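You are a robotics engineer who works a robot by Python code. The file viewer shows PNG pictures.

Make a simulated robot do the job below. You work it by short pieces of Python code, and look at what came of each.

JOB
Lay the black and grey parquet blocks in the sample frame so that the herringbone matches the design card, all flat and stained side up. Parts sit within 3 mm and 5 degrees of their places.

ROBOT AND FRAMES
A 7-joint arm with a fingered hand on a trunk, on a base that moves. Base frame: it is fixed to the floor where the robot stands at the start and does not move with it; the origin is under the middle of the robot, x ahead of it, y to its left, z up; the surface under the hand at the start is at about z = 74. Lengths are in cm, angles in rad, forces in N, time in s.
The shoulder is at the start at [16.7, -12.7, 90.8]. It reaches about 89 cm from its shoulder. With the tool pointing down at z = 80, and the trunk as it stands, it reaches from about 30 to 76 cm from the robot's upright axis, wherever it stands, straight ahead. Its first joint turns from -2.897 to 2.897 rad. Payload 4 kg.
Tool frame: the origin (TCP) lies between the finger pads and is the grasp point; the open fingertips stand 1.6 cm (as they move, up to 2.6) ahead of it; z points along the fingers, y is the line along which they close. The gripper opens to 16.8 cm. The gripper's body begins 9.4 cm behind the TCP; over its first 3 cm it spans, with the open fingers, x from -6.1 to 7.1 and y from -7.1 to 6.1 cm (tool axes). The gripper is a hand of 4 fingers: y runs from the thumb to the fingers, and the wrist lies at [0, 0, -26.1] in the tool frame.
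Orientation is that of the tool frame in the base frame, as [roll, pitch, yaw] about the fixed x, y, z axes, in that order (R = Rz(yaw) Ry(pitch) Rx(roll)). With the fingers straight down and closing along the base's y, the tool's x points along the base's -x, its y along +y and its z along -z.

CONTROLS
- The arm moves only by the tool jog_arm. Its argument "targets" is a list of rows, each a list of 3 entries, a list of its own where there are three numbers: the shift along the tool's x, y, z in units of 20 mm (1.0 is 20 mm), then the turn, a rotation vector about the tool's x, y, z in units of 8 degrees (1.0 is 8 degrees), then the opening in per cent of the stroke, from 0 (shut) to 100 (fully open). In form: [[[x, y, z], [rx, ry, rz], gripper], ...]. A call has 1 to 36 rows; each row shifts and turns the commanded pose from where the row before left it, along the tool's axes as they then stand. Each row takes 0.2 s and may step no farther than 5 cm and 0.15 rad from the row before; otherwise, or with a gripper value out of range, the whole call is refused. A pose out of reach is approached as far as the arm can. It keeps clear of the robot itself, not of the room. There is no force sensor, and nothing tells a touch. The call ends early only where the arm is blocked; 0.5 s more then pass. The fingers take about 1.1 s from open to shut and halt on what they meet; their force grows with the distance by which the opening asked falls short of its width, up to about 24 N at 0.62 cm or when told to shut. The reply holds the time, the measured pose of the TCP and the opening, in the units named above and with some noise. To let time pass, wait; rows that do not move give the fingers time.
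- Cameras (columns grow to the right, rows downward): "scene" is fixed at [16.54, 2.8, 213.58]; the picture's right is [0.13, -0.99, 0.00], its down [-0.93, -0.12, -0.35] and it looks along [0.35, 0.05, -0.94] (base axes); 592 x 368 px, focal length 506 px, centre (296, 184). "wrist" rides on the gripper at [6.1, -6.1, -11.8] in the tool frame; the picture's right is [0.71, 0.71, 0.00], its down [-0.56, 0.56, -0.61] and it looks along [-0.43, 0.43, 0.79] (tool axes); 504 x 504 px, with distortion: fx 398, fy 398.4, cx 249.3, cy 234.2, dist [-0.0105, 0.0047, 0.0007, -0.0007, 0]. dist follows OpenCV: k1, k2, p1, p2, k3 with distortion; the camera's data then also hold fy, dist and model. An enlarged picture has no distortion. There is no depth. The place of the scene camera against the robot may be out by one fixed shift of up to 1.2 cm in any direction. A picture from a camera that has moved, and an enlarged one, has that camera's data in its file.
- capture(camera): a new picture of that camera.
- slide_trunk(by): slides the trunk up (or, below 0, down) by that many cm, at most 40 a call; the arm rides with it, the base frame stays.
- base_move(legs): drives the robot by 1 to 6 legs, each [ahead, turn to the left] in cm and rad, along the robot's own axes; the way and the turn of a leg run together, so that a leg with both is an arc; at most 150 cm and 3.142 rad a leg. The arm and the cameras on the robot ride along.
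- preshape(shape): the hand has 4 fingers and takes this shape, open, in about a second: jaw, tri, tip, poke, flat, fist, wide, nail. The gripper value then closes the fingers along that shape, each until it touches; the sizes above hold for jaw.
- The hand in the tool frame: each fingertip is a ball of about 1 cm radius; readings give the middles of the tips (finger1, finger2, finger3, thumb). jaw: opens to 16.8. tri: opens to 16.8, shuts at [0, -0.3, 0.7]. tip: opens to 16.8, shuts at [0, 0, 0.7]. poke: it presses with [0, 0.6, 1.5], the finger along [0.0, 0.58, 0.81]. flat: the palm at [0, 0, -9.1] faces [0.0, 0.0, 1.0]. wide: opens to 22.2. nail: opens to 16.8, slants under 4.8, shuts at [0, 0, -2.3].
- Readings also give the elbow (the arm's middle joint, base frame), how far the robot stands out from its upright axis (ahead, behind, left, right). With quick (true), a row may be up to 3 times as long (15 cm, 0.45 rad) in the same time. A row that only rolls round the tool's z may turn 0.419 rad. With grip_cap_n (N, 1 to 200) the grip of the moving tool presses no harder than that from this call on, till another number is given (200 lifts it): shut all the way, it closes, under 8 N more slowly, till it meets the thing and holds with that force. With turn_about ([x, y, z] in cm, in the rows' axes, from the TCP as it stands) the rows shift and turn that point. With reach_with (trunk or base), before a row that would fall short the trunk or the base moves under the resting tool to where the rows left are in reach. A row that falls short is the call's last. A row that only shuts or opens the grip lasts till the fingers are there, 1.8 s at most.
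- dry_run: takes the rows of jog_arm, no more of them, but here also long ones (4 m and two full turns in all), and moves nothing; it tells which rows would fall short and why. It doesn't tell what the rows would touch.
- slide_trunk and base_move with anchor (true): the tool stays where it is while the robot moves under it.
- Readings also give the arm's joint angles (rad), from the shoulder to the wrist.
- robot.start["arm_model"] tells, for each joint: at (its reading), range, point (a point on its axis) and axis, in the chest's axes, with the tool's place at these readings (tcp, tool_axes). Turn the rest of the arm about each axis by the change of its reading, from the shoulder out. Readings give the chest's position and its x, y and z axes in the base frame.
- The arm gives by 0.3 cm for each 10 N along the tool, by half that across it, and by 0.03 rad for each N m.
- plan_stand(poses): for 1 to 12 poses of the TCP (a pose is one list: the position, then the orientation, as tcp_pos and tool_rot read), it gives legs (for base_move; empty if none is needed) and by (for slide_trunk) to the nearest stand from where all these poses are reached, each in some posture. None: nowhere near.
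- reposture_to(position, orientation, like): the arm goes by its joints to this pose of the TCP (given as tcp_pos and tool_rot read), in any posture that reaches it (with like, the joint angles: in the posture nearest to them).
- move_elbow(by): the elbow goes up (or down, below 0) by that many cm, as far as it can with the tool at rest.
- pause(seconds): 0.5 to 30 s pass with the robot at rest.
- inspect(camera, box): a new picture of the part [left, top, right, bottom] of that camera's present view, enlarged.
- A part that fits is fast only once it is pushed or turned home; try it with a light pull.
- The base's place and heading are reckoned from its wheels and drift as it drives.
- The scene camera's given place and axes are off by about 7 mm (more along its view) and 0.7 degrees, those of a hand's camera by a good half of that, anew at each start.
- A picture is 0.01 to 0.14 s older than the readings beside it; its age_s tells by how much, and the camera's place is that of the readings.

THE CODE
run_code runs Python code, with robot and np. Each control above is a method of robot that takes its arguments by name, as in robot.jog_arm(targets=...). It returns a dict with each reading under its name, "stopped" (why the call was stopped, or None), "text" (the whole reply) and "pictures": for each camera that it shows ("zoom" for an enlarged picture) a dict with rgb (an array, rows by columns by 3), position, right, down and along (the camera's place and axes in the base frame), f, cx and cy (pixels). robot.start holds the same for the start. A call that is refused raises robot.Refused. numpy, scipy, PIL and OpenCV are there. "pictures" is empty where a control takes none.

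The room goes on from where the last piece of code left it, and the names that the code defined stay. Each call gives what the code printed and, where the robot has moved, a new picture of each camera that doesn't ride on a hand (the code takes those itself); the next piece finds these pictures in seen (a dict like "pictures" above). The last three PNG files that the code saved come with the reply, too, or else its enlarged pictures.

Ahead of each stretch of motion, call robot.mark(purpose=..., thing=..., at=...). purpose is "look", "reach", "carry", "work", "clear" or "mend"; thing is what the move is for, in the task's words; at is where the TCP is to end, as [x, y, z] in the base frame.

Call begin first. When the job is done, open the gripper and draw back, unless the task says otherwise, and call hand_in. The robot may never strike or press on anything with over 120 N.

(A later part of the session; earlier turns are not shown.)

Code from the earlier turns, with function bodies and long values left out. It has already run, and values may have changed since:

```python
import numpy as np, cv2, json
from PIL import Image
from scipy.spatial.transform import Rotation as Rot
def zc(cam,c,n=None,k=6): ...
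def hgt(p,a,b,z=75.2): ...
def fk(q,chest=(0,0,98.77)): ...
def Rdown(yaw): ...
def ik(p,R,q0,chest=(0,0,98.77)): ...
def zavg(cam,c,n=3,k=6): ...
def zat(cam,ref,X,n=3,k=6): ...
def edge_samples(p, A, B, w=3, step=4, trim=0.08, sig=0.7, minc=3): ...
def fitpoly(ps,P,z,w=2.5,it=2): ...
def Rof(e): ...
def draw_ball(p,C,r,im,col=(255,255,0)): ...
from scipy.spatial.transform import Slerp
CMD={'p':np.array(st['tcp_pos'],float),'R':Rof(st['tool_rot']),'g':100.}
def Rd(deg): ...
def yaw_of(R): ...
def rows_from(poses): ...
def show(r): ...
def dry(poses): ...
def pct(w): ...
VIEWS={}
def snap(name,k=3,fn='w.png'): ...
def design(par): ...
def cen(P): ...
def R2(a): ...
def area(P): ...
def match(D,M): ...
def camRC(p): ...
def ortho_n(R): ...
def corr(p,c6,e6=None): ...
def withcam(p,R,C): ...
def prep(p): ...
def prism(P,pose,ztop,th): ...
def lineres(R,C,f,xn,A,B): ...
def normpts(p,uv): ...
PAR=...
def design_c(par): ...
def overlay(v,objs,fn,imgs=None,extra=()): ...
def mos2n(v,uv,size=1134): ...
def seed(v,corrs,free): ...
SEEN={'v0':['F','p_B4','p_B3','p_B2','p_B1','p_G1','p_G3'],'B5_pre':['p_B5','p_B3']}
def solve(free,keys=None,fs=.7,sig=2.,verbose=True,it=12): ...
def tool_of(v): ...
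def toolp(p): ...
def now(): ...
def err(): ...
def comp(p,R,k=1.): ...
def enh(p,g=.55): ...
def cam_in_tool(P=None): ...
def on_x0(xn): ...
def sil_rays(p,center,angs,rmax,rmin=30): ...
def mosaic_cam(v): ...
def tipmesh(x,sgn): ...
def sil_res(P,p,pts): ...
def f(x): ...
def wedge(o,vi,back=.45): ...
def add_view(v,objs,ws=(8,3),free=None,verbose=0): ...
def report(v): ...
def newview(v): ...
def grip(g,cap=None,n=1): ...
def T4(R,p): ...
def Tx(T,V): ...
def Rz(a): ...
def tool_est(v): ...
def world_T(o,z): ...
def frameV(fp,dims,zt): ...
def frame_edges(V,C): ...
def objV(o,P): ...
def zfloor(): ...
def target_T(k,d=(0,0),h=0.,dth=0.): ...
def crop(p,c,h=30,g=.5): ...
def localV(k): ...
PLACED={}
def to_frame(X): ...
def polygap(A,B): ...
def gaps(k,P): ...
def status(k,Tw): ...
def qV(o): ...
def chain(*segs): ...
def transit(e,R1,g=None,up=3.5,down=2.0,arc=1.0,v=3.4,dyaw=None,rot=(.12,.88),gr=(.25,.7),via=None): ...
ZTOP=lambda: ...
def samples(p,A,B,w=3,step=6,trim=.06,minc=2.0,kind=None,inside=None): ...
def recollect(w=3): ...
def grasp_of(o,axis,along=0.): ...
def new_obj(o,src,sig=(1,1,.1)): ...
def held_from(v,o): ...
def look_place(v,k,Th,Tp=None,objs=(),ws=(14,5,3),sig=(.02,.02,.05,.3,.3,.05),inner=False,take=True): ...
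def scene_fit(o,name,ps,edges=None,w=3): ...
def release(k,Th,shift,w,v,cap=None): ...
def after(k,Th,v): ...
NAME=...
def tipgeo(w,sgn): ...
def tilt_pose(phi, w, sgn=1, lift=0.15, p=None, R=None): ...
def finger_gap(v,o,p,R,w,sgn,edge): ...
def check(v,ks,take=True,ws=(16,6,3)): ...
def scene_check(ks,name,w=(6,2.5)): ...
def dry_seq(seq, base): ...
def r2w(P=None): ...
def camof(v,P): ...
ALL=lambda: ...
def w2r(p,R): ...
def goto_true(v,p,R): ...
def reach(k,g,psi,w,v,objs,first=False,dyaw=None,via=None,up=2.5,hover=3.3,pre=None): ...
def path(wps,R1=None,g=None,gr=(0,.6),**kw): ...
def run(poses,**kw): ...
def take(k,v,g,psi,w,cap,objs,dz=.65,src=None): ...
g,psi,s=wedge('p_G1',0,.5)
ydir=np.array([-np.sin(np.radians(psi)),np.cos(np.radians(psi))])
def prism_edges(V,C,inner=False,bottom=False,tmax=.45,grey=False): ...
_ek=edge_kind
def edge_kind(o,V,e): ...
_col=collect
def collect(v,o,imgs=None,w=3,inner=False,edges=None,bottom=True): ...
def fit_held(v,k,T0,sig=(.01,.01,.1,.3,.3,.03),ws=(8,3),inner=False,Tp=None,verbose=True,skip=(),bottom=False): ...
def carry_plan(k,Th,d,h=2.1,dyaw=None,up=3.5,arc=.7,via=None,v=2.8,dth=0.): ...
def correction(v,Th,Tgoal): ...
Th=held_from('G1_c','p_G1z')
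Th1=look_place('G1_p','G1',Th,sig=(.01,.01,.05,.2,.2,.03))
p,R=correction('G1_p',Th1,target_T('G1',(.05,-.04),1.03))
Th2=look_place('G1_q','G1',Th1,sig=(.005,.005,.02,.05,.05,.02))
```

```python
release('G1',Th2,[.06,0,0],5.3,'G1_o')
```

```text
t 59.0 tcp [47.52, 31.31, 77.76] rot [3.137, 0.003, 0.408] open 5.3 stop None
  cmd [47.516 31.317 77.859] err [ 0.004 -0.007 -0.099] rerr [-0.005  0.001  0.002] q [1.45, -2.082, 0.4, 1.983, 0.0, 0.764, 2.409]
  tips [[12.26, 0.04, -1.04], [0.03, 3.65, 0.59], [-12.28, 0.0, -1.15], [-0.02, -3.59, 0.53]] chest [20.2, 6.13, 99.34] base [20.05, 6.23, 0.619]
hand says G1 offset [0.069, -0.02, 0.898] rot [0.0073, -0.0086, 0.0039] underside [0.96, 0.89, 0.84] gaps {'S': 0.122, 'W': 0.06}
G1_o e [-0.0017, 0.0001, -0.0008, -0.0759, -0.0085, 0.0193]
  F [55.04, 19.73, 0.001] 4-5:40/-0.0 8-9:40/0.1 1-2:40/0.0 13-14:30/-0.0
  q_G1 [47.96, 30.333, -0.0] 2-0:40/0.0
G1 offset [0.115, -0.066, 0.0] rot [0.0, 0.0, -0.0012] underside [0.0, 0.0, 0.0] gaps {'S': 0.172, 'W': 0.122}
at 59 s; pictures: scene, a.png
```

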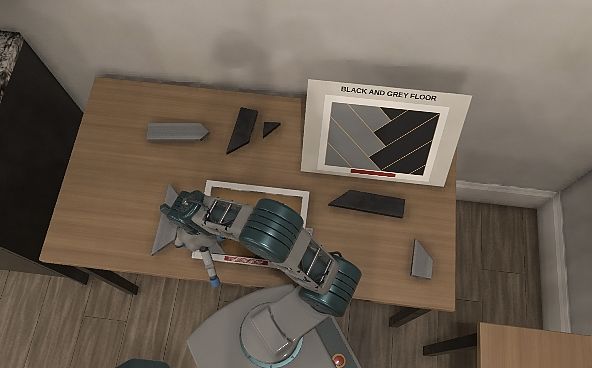

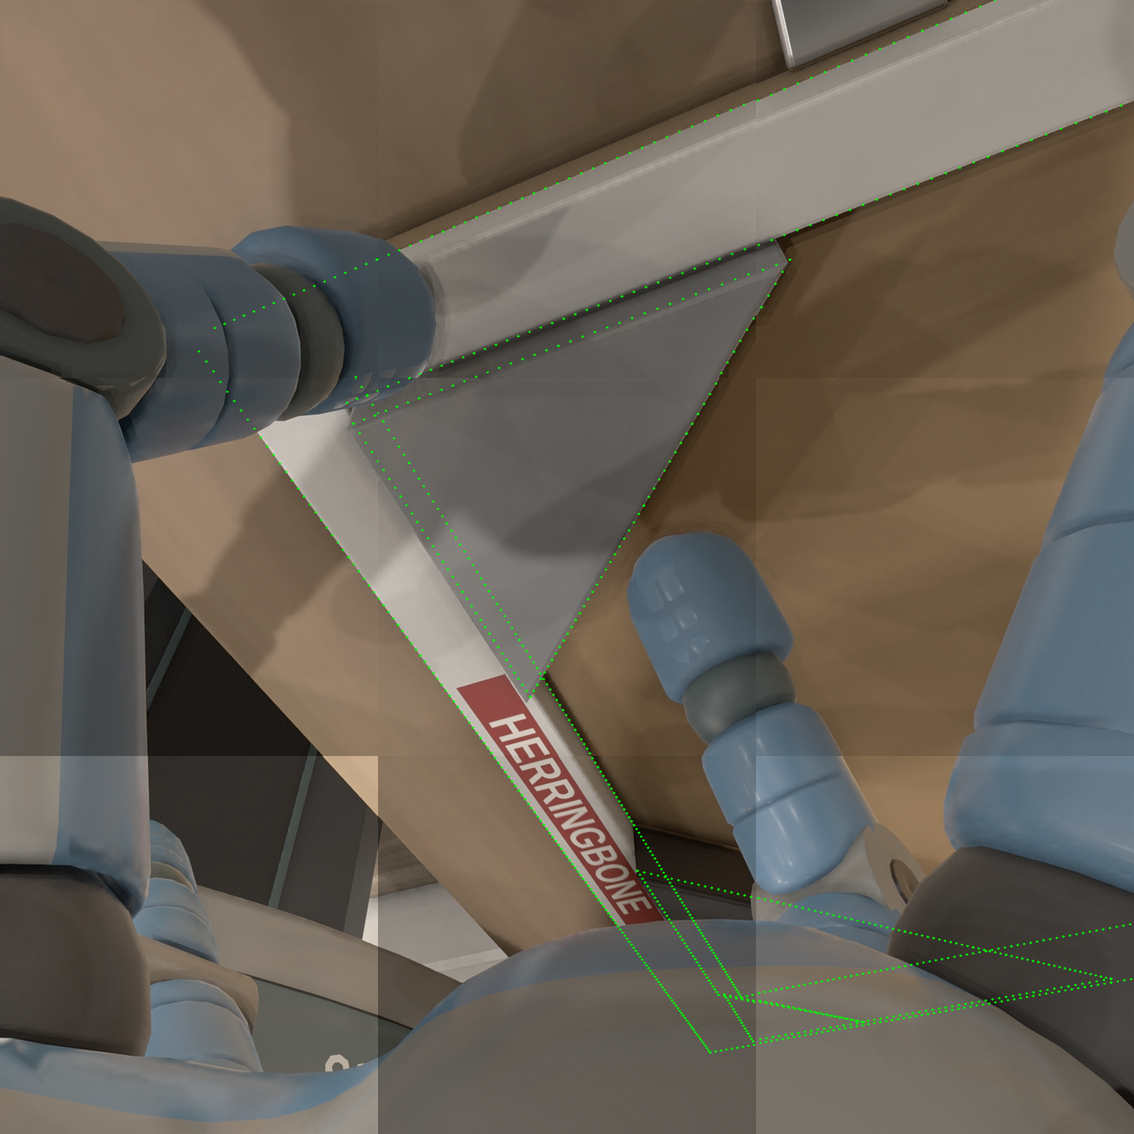

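```python
def transit(e,R1,g=None,up=3.5,down=2.0,arc=1.0,v=3.0,dyaw=None,rot=(.12,.88),gr=(.3,.7),via=None,w=.135):
    c=CMD['p'].copy(); e=np.array(e,float); d=(e-c)*[1,1,0]; u=d/np.linalg.norm(d)
    mid=(c+e)/2; mid[2]=max(c[2]+up,e[2]+down)+arc
    wps=[c+[0,0,up*.4],c+[0,0,up]+u*1.2]+([mid] if via is None else [np.array(x,float) for x in via])+[e+[0,0,down]-u*1.5,e]
    return path(wps,R1,g,v=v,rot=rot,gr=gr,dyaw=dyaw,w=w)
def rise(dz=1.6):
    return lambda:[(CMD['p']+[0,0,dz*.3],CMD['R'].copy(),CMD['g']),(CMD['p']+[0,0,dz],CMD['R'].copy(),CMD['g'])]
g,psi=grasp_of('p_G2',-135); print(g,psi)
reach('G2',g,psi,6.9,'G2_h',['p_G2','F'],pre=rise(),up=1.5)
```

```text
[53.584 42.962] -1.4408174020093754
31 every row is in reach

t 65.4 tcp [52.77, 42.99, 78.86] rot [3.141, -0.001, 3.126] open 6.83 stop None
  cmd [52.804 43.135 78.976] err [-0.034 -0.145 -0.116] rerr [0.001 0.001 0.001] q [1.051, -1.698, 0.583, 1.642, -0.002, 0.916, -0.288]
  tips [[12.36, -0.02, -1.25], [0.05, 4.35, 0.64], [-12.42, -0.06, -1.29], [0.03, -4.43, 0.62]] chest [20.17, 6.28, 99.7] base [20.05, 6.23, 0.619]
G2_h e [0.0019, -0.0016, -0.0003, -0.0229, 0.0751, 0.0922]
  p_G2 [53.624, 43.271, 2.331] 4-5:40/0.1 5-6:19/-0.2 2-3:40/0.1 3-0:40/-0.1
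  F [55.069, 19.733, 0.001] 4-5:40/0.1
at 65 s; pictures: scene, a.png
```

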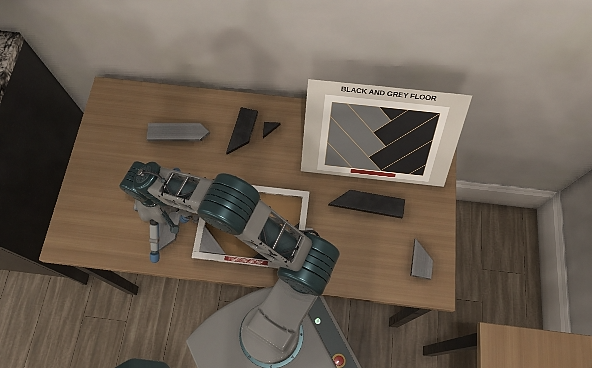

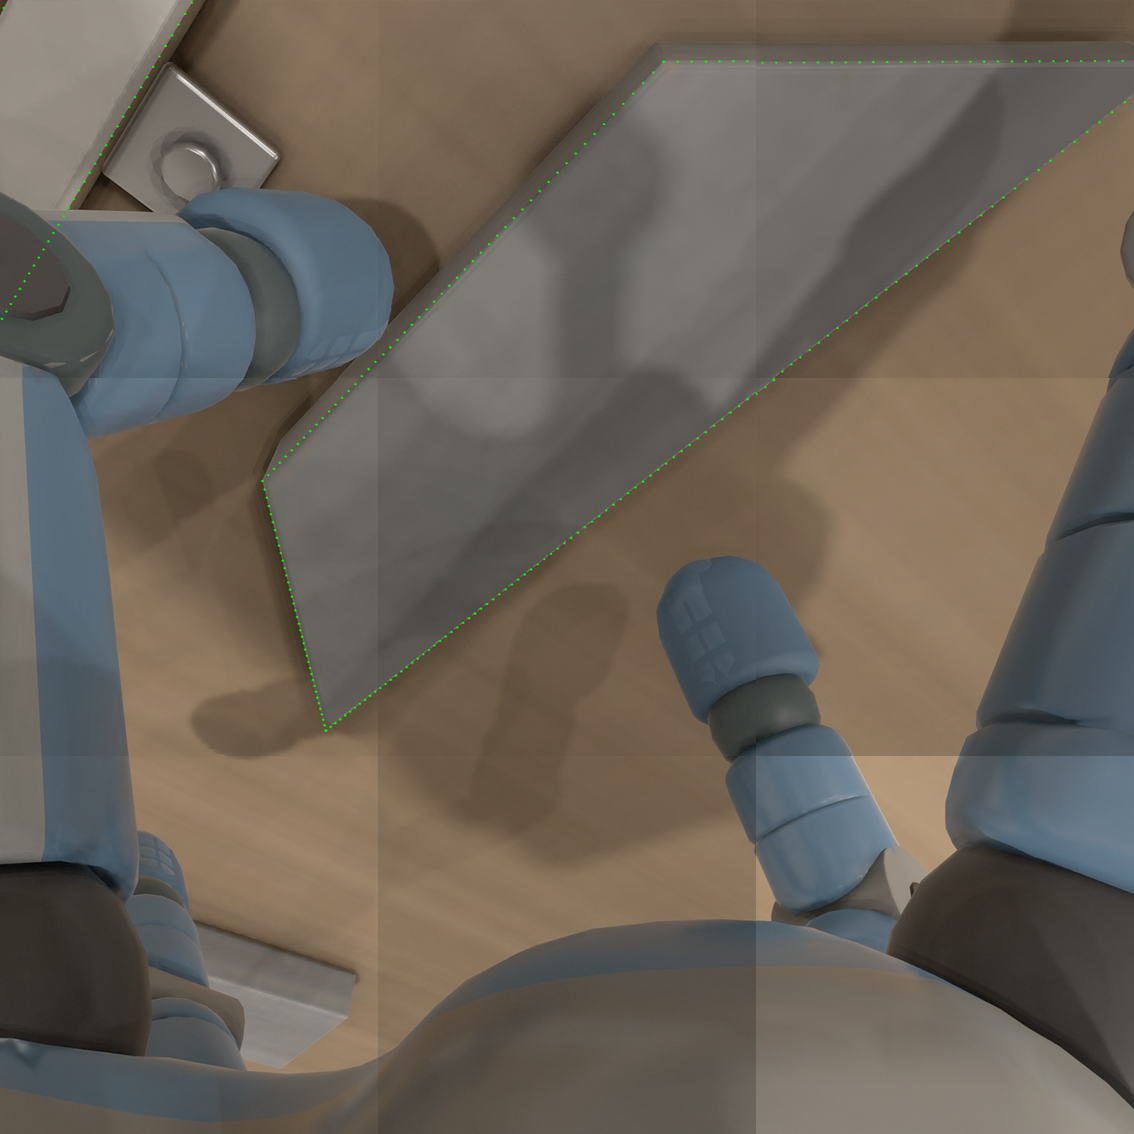

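```python
g,psi=grasp_of('p_G2',-135)
Th=take('G2','G2_h',g,psi,4.7,3.5,['F'])
```

```text
[ 0.033  0.075 -2.625]
t 68.0 tcp [52.79, 43.17, 76.14] rot [3.141, -0.001, 3.124] open 5.28 stop None
  cmd [52.836 43.21  76.35 ] err [-0.046 -0.04  -0.21 ] rerr [ 0.001  0.001 -0.001] q [1.044, -1.693, 0.637, 1.656, -0.002, 0.848, -0.286]
  tips [[11.82, 0.04, -0.72], [-0.01, 3.46, 0.64], [-11.82, 0.01, -0.66], [0.01, -3.43, 0.61]] chest [20.17, 6.27, 99.7] base [20.05, 6.23, 0.619]
G2_c e [0.001, -0.0016, -0.001, -0.0528, 0.0107, -0.0405]
  F [55.065, 19.735, 0.001] 4-5:40/0.0
  p_G2z [53.65, 43.298, 2.331] 4-5:40/0.1 5-6:25/-0.3 2-3:40/0.1 3-0:40/-0.1
[-0.033  0.291  2.115] moved [ 0.031  0.025 -0.001]
at 68 s; pictures: scene, a.png
```

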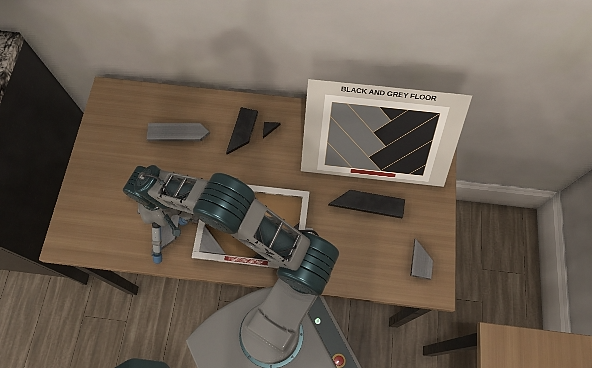

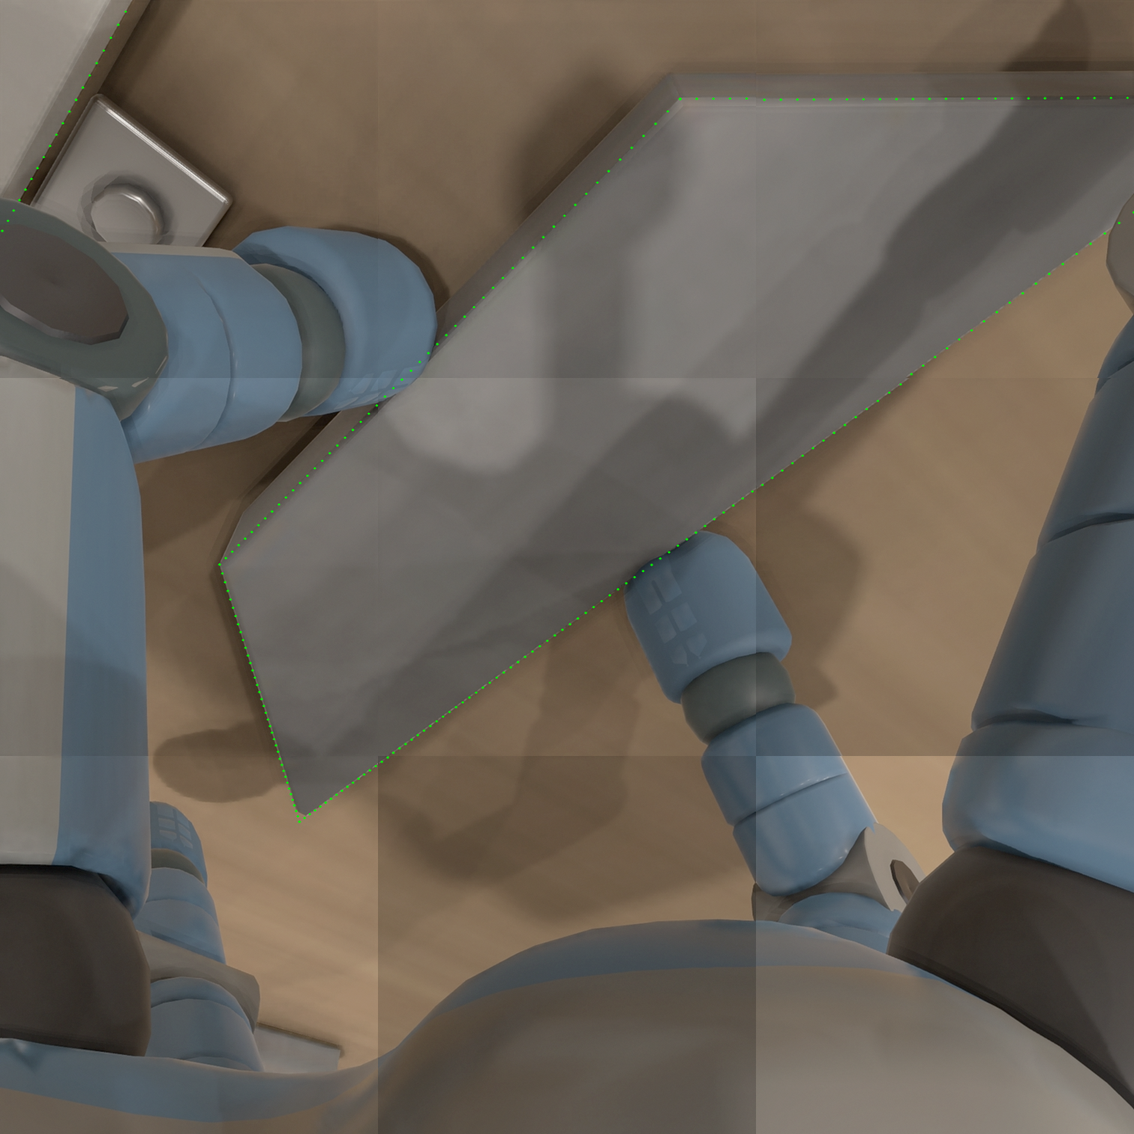

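```python
run(carry_plan('G2',Th,(.38,-.14),h=2.05,up=3.8)); Th1=look_place('G2_p','G2',Th,sig=(.03,.03,.05,.2,.2,.05))
```

```text
29 every row is in reach

t 74.2 tcp [50.69, 27.21, 78.98] rot [3.14, -0.004, 0.802] open 5.29 stop None
  cmd [50.817 27.192 78.948] err [-0.127  0.018  0.032] rerr [ 0.002 -0.004  0.007] q [1.489, -1.981, 0.309, 2.075, 0.002, 0.754, 1.876]
  tips [[11.38, 0.03, -0.31], [-0.01, 3.46, 0.64], [-10.9, -0.09, -0.19], [0.01, -3.43, 0.61]] chest [20.12, 6.15, 99.42] base [20.05, 6.23, 0.619]
held G2 d [0.0021, 0.0128, -0.0005, 0.0163, -0.0075, -0.0102] sd [0.004, 0.004, 0.001, 0.007, 0.006, 0.01] 4-5:60/0.1 5-6:60/-0.1 2-3:23/0.1 3-0:60/-0.0
G2_p e [-0.0015, -0.0014, -0.0003, -0.2283, 0.1166, 0.0273]
  F [55.059, 19.735, 0.001] 8-9:40/-0.0 1-2:40/-0.0 2-3:33/0.0
G2 offset [0.408, -0.135, 1.995] rot [0.0053, 0.0124, 0.0066] underside [1.91, 2.01, 2.06, 2.02] gaps {'S': 0.463, 'W': 0.126, 'B4': -0.04, 'G1': 0.261}
at 74 s; pictures: scene, a.png
```

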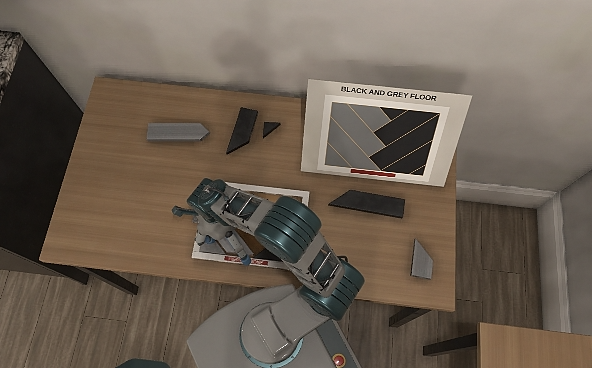

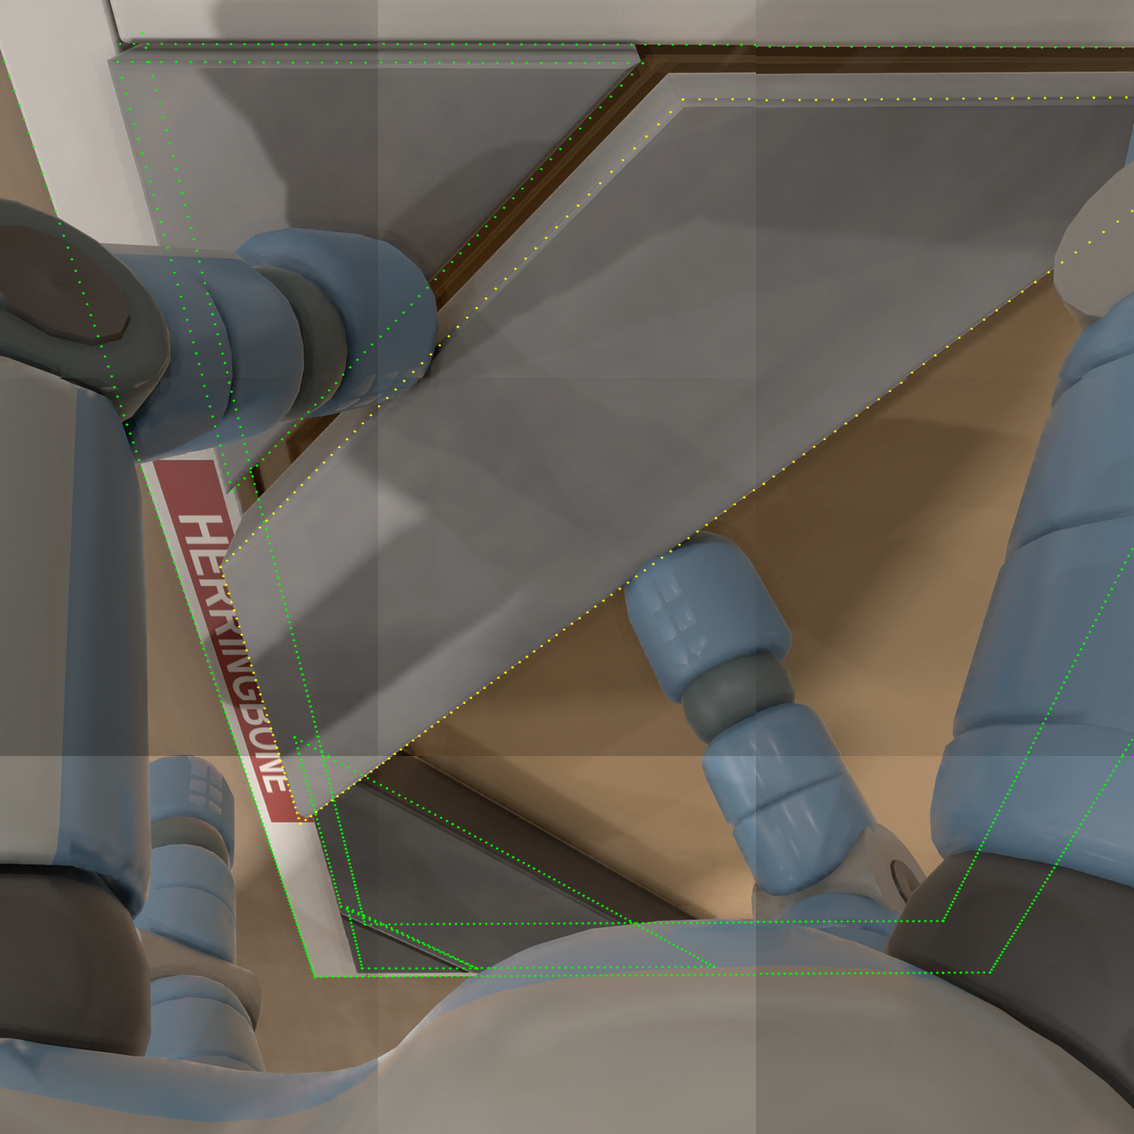

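```python
def clip_poly(P,n,c):
    out=[]
    for a,b in zip(P,np.roll(P,-1,0)):
        da,db=a@n-c,b@n-c
        if da<=0: out.append(a)
        if da*db<0: out.append(a+(b-a)*da/(da-db))
    return np.array(out)
def shape(k):
    D=design_c(PAR['des']); P=D[k]; s=np.sqrt(.5); d=PAR['des'][5]
    if k=='G2': n=np.array([-s,-s]); P=clip_poly(P,n,(D['B4']@n).min()-2*d)
    if k=='B4': n=np.array([-s,s]); P=clip_poly(P,n,(D['G2']@n).min()-2*d)
    return P-cen(D[k])
def foot(k,Tw):
    P=shape(k); return to_frame(Tx(Tw,np.c_[P,np.zeros(len(P))]))
def gaps(k,P):
    Hi,Wi=PAR['dims'][:2]; g={'N':Hi/2-P[:,0].max(),'S':Hi/2+P[:,0].min(),'W':Wi/2-P[:,1].max(),'E':Wi/2+P[:,1].min()}
    for kk,o in PLACED.items():
        if kk!=k: g[kk]=polygap(P,foot(kk,world_T(o,0)))
    return {a:round(float(b),3) for a,b in g.items() if b<.9}
def status(k,Tw):
    L=localV(k); n=len(L)//2; V=Tx(Tw,L); D=np.linalg.inv(target_T(k))@Tw
    print(k,'offset',D[:3,3].round(3).tolist(),'rot',Rot.from_matrix(D[:3,:3]).as_rotvec().round(4).tolist(),'underside',(V[n:,2]-zfloor()).round(2).tolist(),'gaps',gaps(k,foot(k,Tw)))
status('G2',tool_est('G2_p')@Th1)
p,R=correction('G2_p',Th1,target_T('G2',(.4,-.14),1.62,dth=.003)); print(p-CMD['p'])
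run(path([p],R,v=.4,nmin=3)); Th2=look_place('G2_q','G2',Th1,sig=(.005,.005,.02,.05,.05,.02))
```

```text
G2 offset [0.408, -0.135, 1.995] rot [0.0053, 0.0124, 0.0066] underside [1.91, 2.01, 2.06, 2.02] gaps {'S': 0.463, 'W': 0.126, 'B4': 0.279, 'G1': 0.261}
[-0.007 -0.004 -0.375]
t 75.3 tcp [50.9, 27.15, 78.53] rot [3.142, -0.005, 0.795] open 5.29 stop None
  cmd [50.81  27.188 78.574] err [ 0.09  -0.038 -0.044] rerr [ 0.004 -0.003  0.003] q [1.489, -1.979, 0.316, 2.079, 0.0, 0.744, 1.883]
  tips [[11.38, 0.03, -0.31], [-0.01, 3.46, 0.64], [-10.9, -0.09, -0.19], [0.01, -3.43, 0.61]] chest [20.12, 6.15, 99.42] base [20.05, 6.23, 0.619]
held G2 d [0.0011, 0.0009, -0.0012, 0.0112, 0.0067, -0.0032] sd [0.003, 0.003, 0.001, 0.005, 0.005, 0.008] 4-5:60/0.0 5-6:60/-0.0 2-3:13/0.1 3-0:60/-0.0
G2_q e [0.0008, 0.0006, -0.0002, -0.0969, -0.0037, -0.0195]
  F [55.055, 19.732, 0.001] 8-9:40/-0.0 1-2:40/-0.0 2-3:27/0.1
G2 offset [0.433, -0.15, 1.62] rot [0.0057, 0.0132, -0.0033] underside [1.53, 1.63, 1.69, 1.64] gaps {'S': 0.447, 'W': 0.208, 'B4': 0.263, 'G1': 0.321}
at 75 s; pictures: scene, a.png
```

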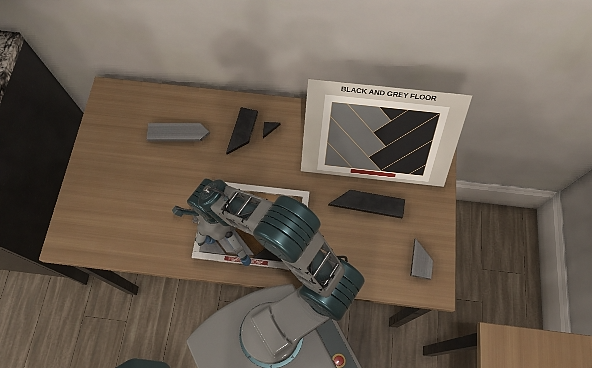

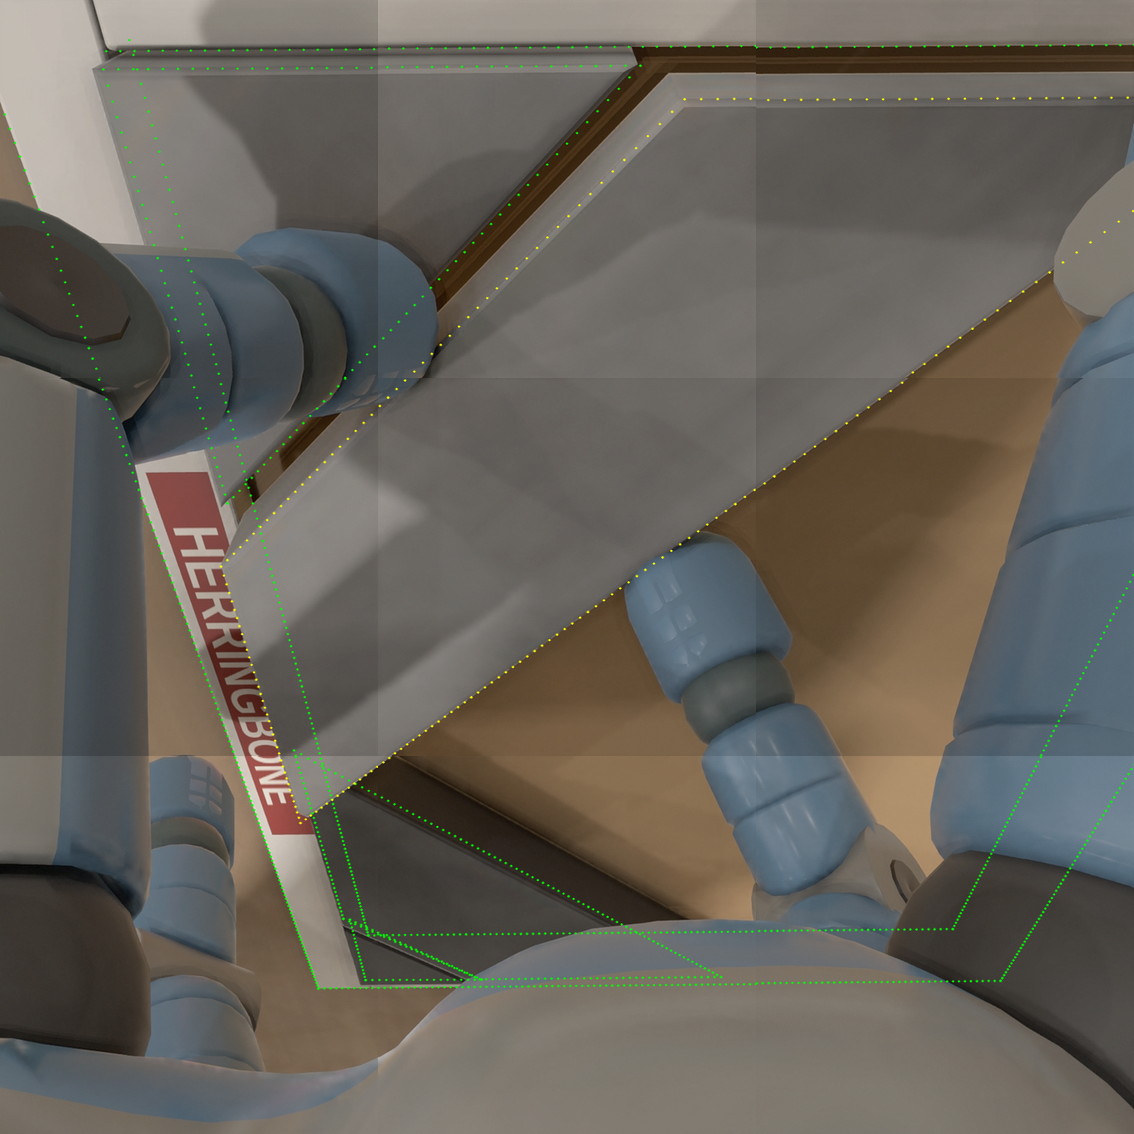

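```python
release('G2',Th2,[0,0,0],6.5,'G2_o')
```

```text
t 76.6 tcp [50.91, 27.16, 78.48] rot [3.142, -0.005, 0.795] open 6.52 stop None
  cmd [50.81  27.188 78.574] err [ 0.1   -0.028 -0.094] rerr [ 0.004 -0.003  0.003] q [1.489, -1.979, 0.318, 2.079, 0.002, 0.742, 1.883]
  tips [[12.27, -0.02, -1.05], [0.02, 4.2, 0.72], [-12.28, -0.03, -1.24], [-0.08, -4.15, 0.68]] chest [20.12, 6.15, 99.42] base [20.05, 6.23, 0.619]
hand says G2 offset [0.445, -0.133, 1.576] rot [0.0057, 0.0131, -0.0031] underside [1.49, 1.59, 1.64, 1.6] gaps {'S': 0.461, 'W': 0.19, 'B4': 0.285, 'G1': 0.32}
G2_o e [0.0008, 0.0005, -0.0, -0.0827, 0.0024, -0.0132]
  F [55.051, 19.73, 0.001] 1-2:40/-0.0 2-3:27/0.1
  q_G2 [51.689, 26.879, -0.033] 3-0:40/0.0
G2 offset [0.418, -0.103, 0.0] rot [0.0, 0.0, -0.0338] underside [0.0, 0.0, 0.0, 0.0] gaps {'S': 0.164, 'W': 0.214, 'B4': 0.217, 'G1': 0.117}
at 77 s; pictures: scene, a.png
```

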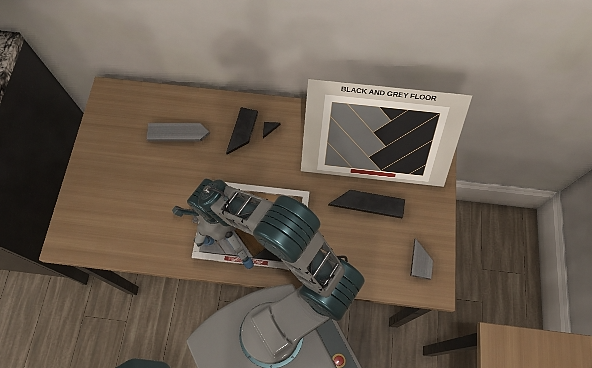

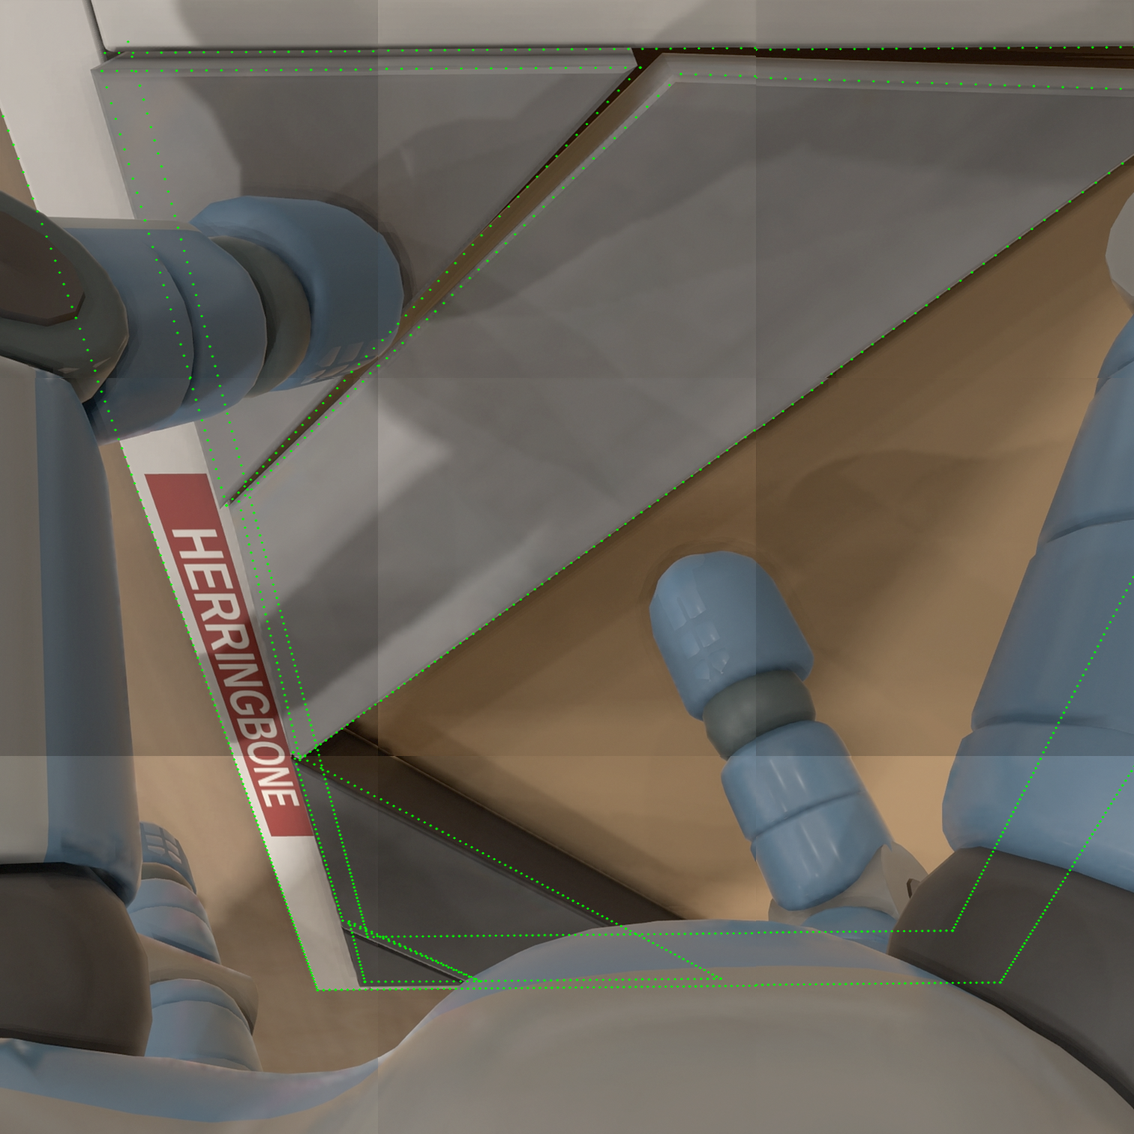

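```python
def nudge(k,v,w,sgn,edge,vec,over=.3,phi=.145,lift=.15,side=0.):
    p,R=tilt_pose(phi,w,sgn,lift); p=p+side*R[:,0]; gap,n=finger_gap(v,'q_'+k,p,R,w,sgn,edge); g=CMD['g']
    p1=p-n*gap; p2=p1+np.r_[vec,0]-n*over; m=max(2,int(np.ceil(np.linalg.norm(p2-p1)/.22)))
    robot.mark(purpose='work',thing=NAME[k],at=p2.tolist())
    run(path([p+n*max(0,.25-gap)],R,v=.5,w=.06)+[(p1,R,g)]+[(p1+(p2-p1)*i/m,R,g) for i in range(1,m+1)]); return n
n=nudge('G2','G2_o',6.5,1,(3,0),[-.48,.16],over=.3,lift=.08)
check('G2_n',['G2','G1'])
```

```text
finger gap 0.72 centre over top 0.06 heel over floor 0.33 other heel 1.73
t 78.7 tcp [49.9, 27.95, 77.95] rot [-3.003, -0.004, 0.796] open 6.73 stop None
  cmd [49.807 27.92  77.934] err [0.093 0.03  0.016] rerr [-0.002 -0.007  0.004] q [1.529, -1.908, 0.339, 2.087, -0.175, 0.677, 1.881]
  tips [[12.33, 0.0, -1.16], [-0.01, 4.51, 0.66], [-12.43, 0.01, -1.31], [-0.08, -4.15, 0.68]] chest [20.13, 6.13, 99.42] base [20.05, 6.23, 0.619]
G2_n e [-0.002, -0.0006, 0.0005, 0.0651, -0.0346, -0.0253]
  F [55.058, 19.73, 0.001] 8-9:40/-0.0 1-2:40/0.0
  q_G2 [51.28, 26.765, -0.015] 2-3:40/0.4 3-0:40/0.0
  q_G1 [47.916, 30.336, -0.008] 2-0:40/0.0
G2 offset [0.001, -0.217, 0.0] rot [0.0, 0.0, -0.0163] underside [0.0, 0.0, 0.0, 0.0] gaps {'S': -0.098, 'W': 0.297, 'B4': 0.072, 'G1': 0.079}
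G1 offset [0.066, -0.067, 0.0] rot [0.0, 0.0, -0.0093] underside [0.0, 0.0, 0.0] gaps {'S': 0.064, 'W': 0.097, 'G2': 0.079}
at 79 s; pictures: scene, a.png
```

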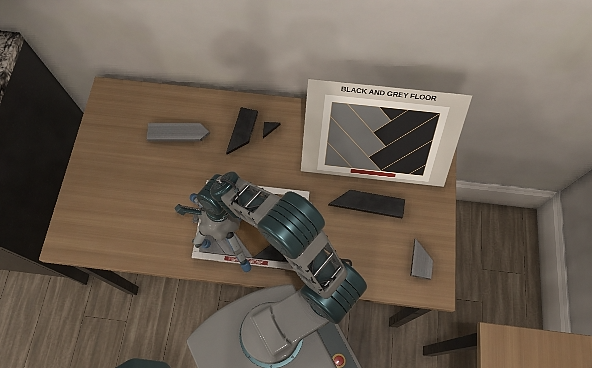

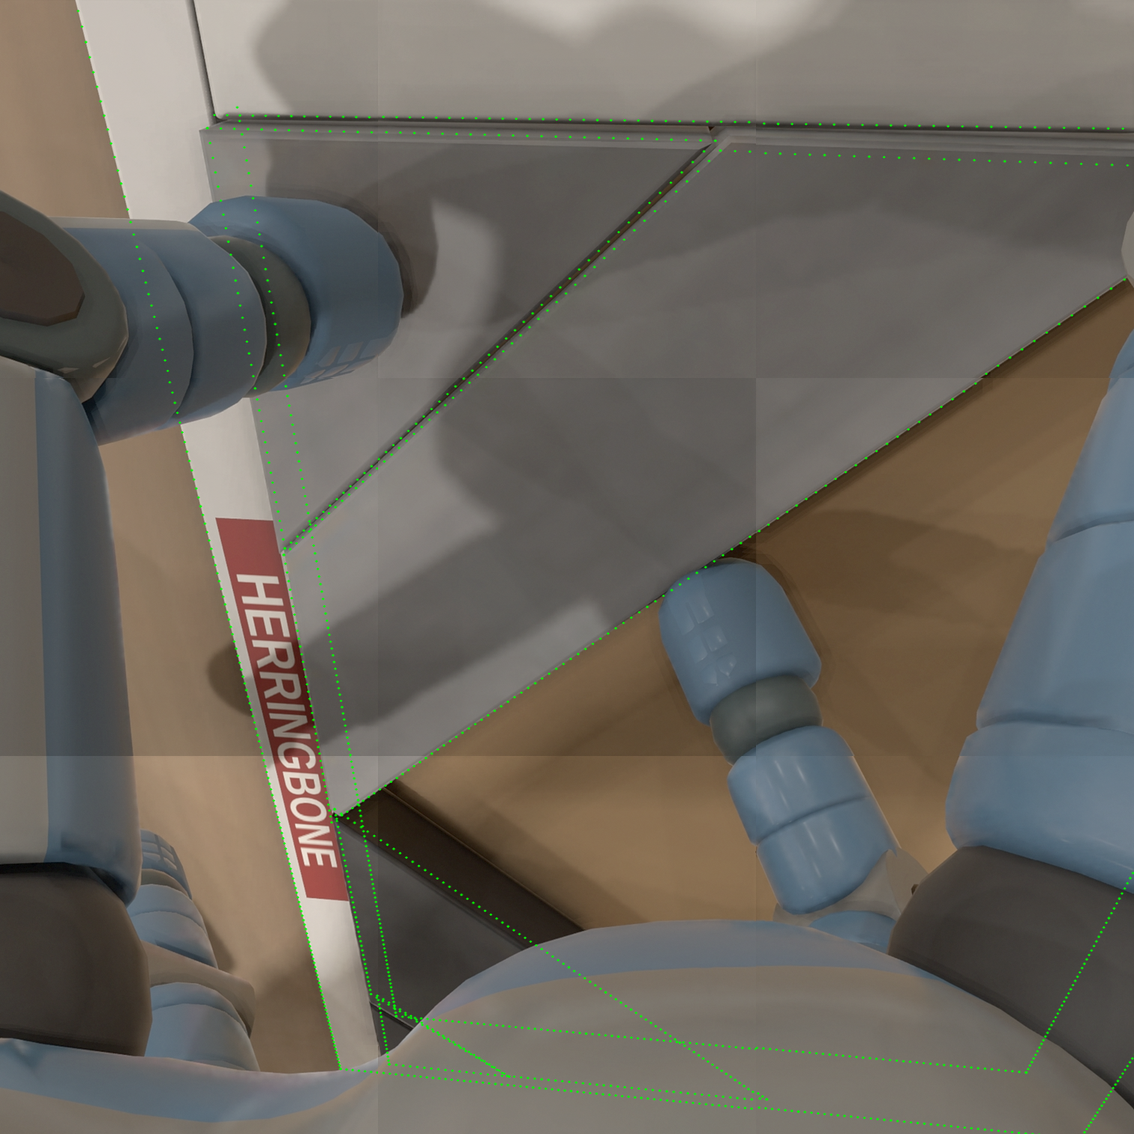

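```python
ims=[enh(zavg('wrist',c,2,5),.6) for c in [(315,70),(455,80),(125,80),(130,240),(160,355),(220,160)]]
Image.fromarray(np.vstack([np.hstack(ims[:3]),np.hstack(ims[3:])])).save('a.png')
```

```text
at 79 s; pictures: a.png
```

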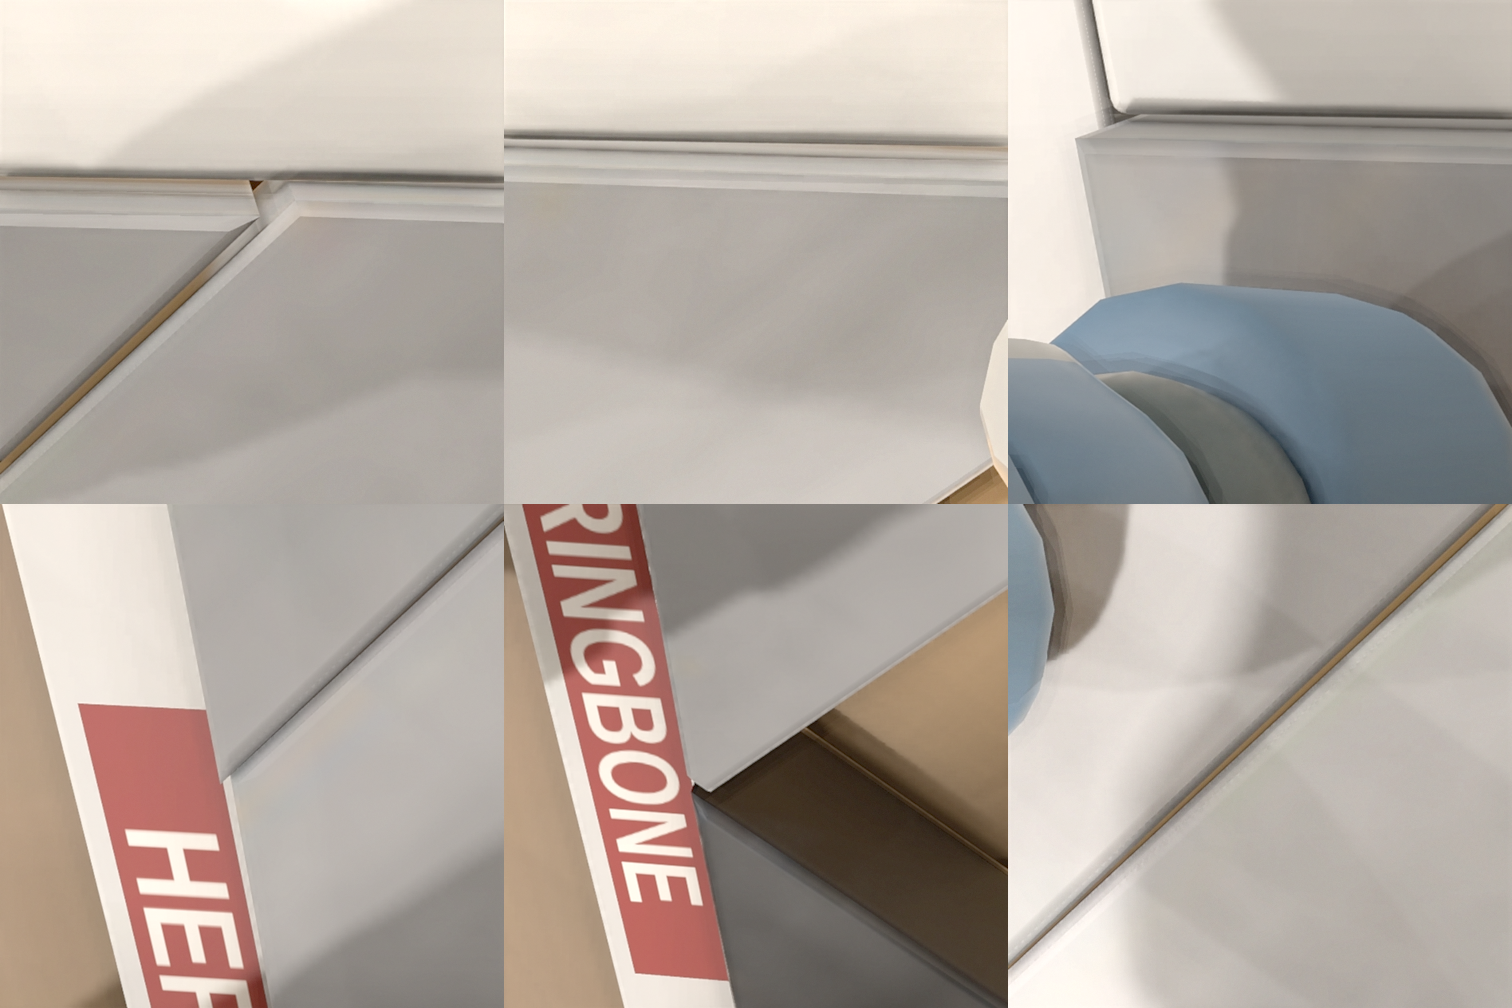

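```python
g=CMD['g']; c=CMD['p']+n*.45; R0_=CMD['R'].copy()
p,R=tilt_pose(.04,6.5,-1,0.,c,R0_)
robot.mark(purpose='work',thing=NAME['G1'],at=(p+[-.1,.35,0]).tolist())
run([(c,R0_,g),(c,R0_,g),((p+c)/2,Slerp([0,1],Rot.from_matrix([R0_,R]))(.5).as_matrix(),g),(p,R,g),(p,R,g),(p+[-.03,.17,0],R,g),(p+[-.08,.35,0],R,g)])
check('G1_n',['G2','G1'])
Tt=tool_est('G1_n'); print('heels',[(Tx(Tt,tipgeo(6.5,s)[1][None])[0,2]-zfloor()).round(2) for s in (1,-1)])
ims=[enh(zavg('wrist',c,2,5),.6) for c in [(315,60),(125,70),(130,240)]]; Image.fromarray(np.hstack(ims)).save('b.png')
```

```text
t 80.5 tcp [50.05, 27.8, 77.89] rot [-3.032, -0.002, 0.796] open 6.36 stop None
  cmd [49.96  28.016 77.753] err [ 0.09  -0.216  0.137] rerr [0.005 0.002 0.004] q [1.511, -1.916, 0.339, 2.087, -0.136, 0.686, 1.885]
  tips [[12.33, 0.0, -1.16], [0.04, 4.22, 0.65], [-12.43, 0.01, -1.31], [0.0, -4.02, 0.66]] chest [20.1, 6.11, 99.42] base [20.04, 6.23, 0.619]
G1_n e [0.0001, -0.0003, -0.0003, -0.0047, 0.0612, 0.059]
  F [55.056, 19.737, 0.001] 8-9:40/-0.1 1-2:40/0.0
  q_G2 [51.241, 26.805, -0.009] 2-3:40/-0.0 3-0:40/0.1
  q_G1 [47.894, 30.364, -0.007] 2-0:40/-0.0
G2 offset [-0.035, -0.185, 0.0] rot [0.0, 0.0, -0.0105] underside [0.0, 0.0, 0.0, 0.0] gaps {'S': -0.084, 'W': 0.255, 'B4': 0.067, 'G1': 0.084}
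G1 offset [0.047, -0.048, 0.0] rot [0.0, 0.0, -0.0085] underside [0.0, 0.0, 0.0] gaps {'S': 0.049, 'W': 0.08, 'G2': 0.084}
heels [np.float64(0.42), np.float64(1.48)]
at 81 s; pictures: scene, a.png, b.png
```

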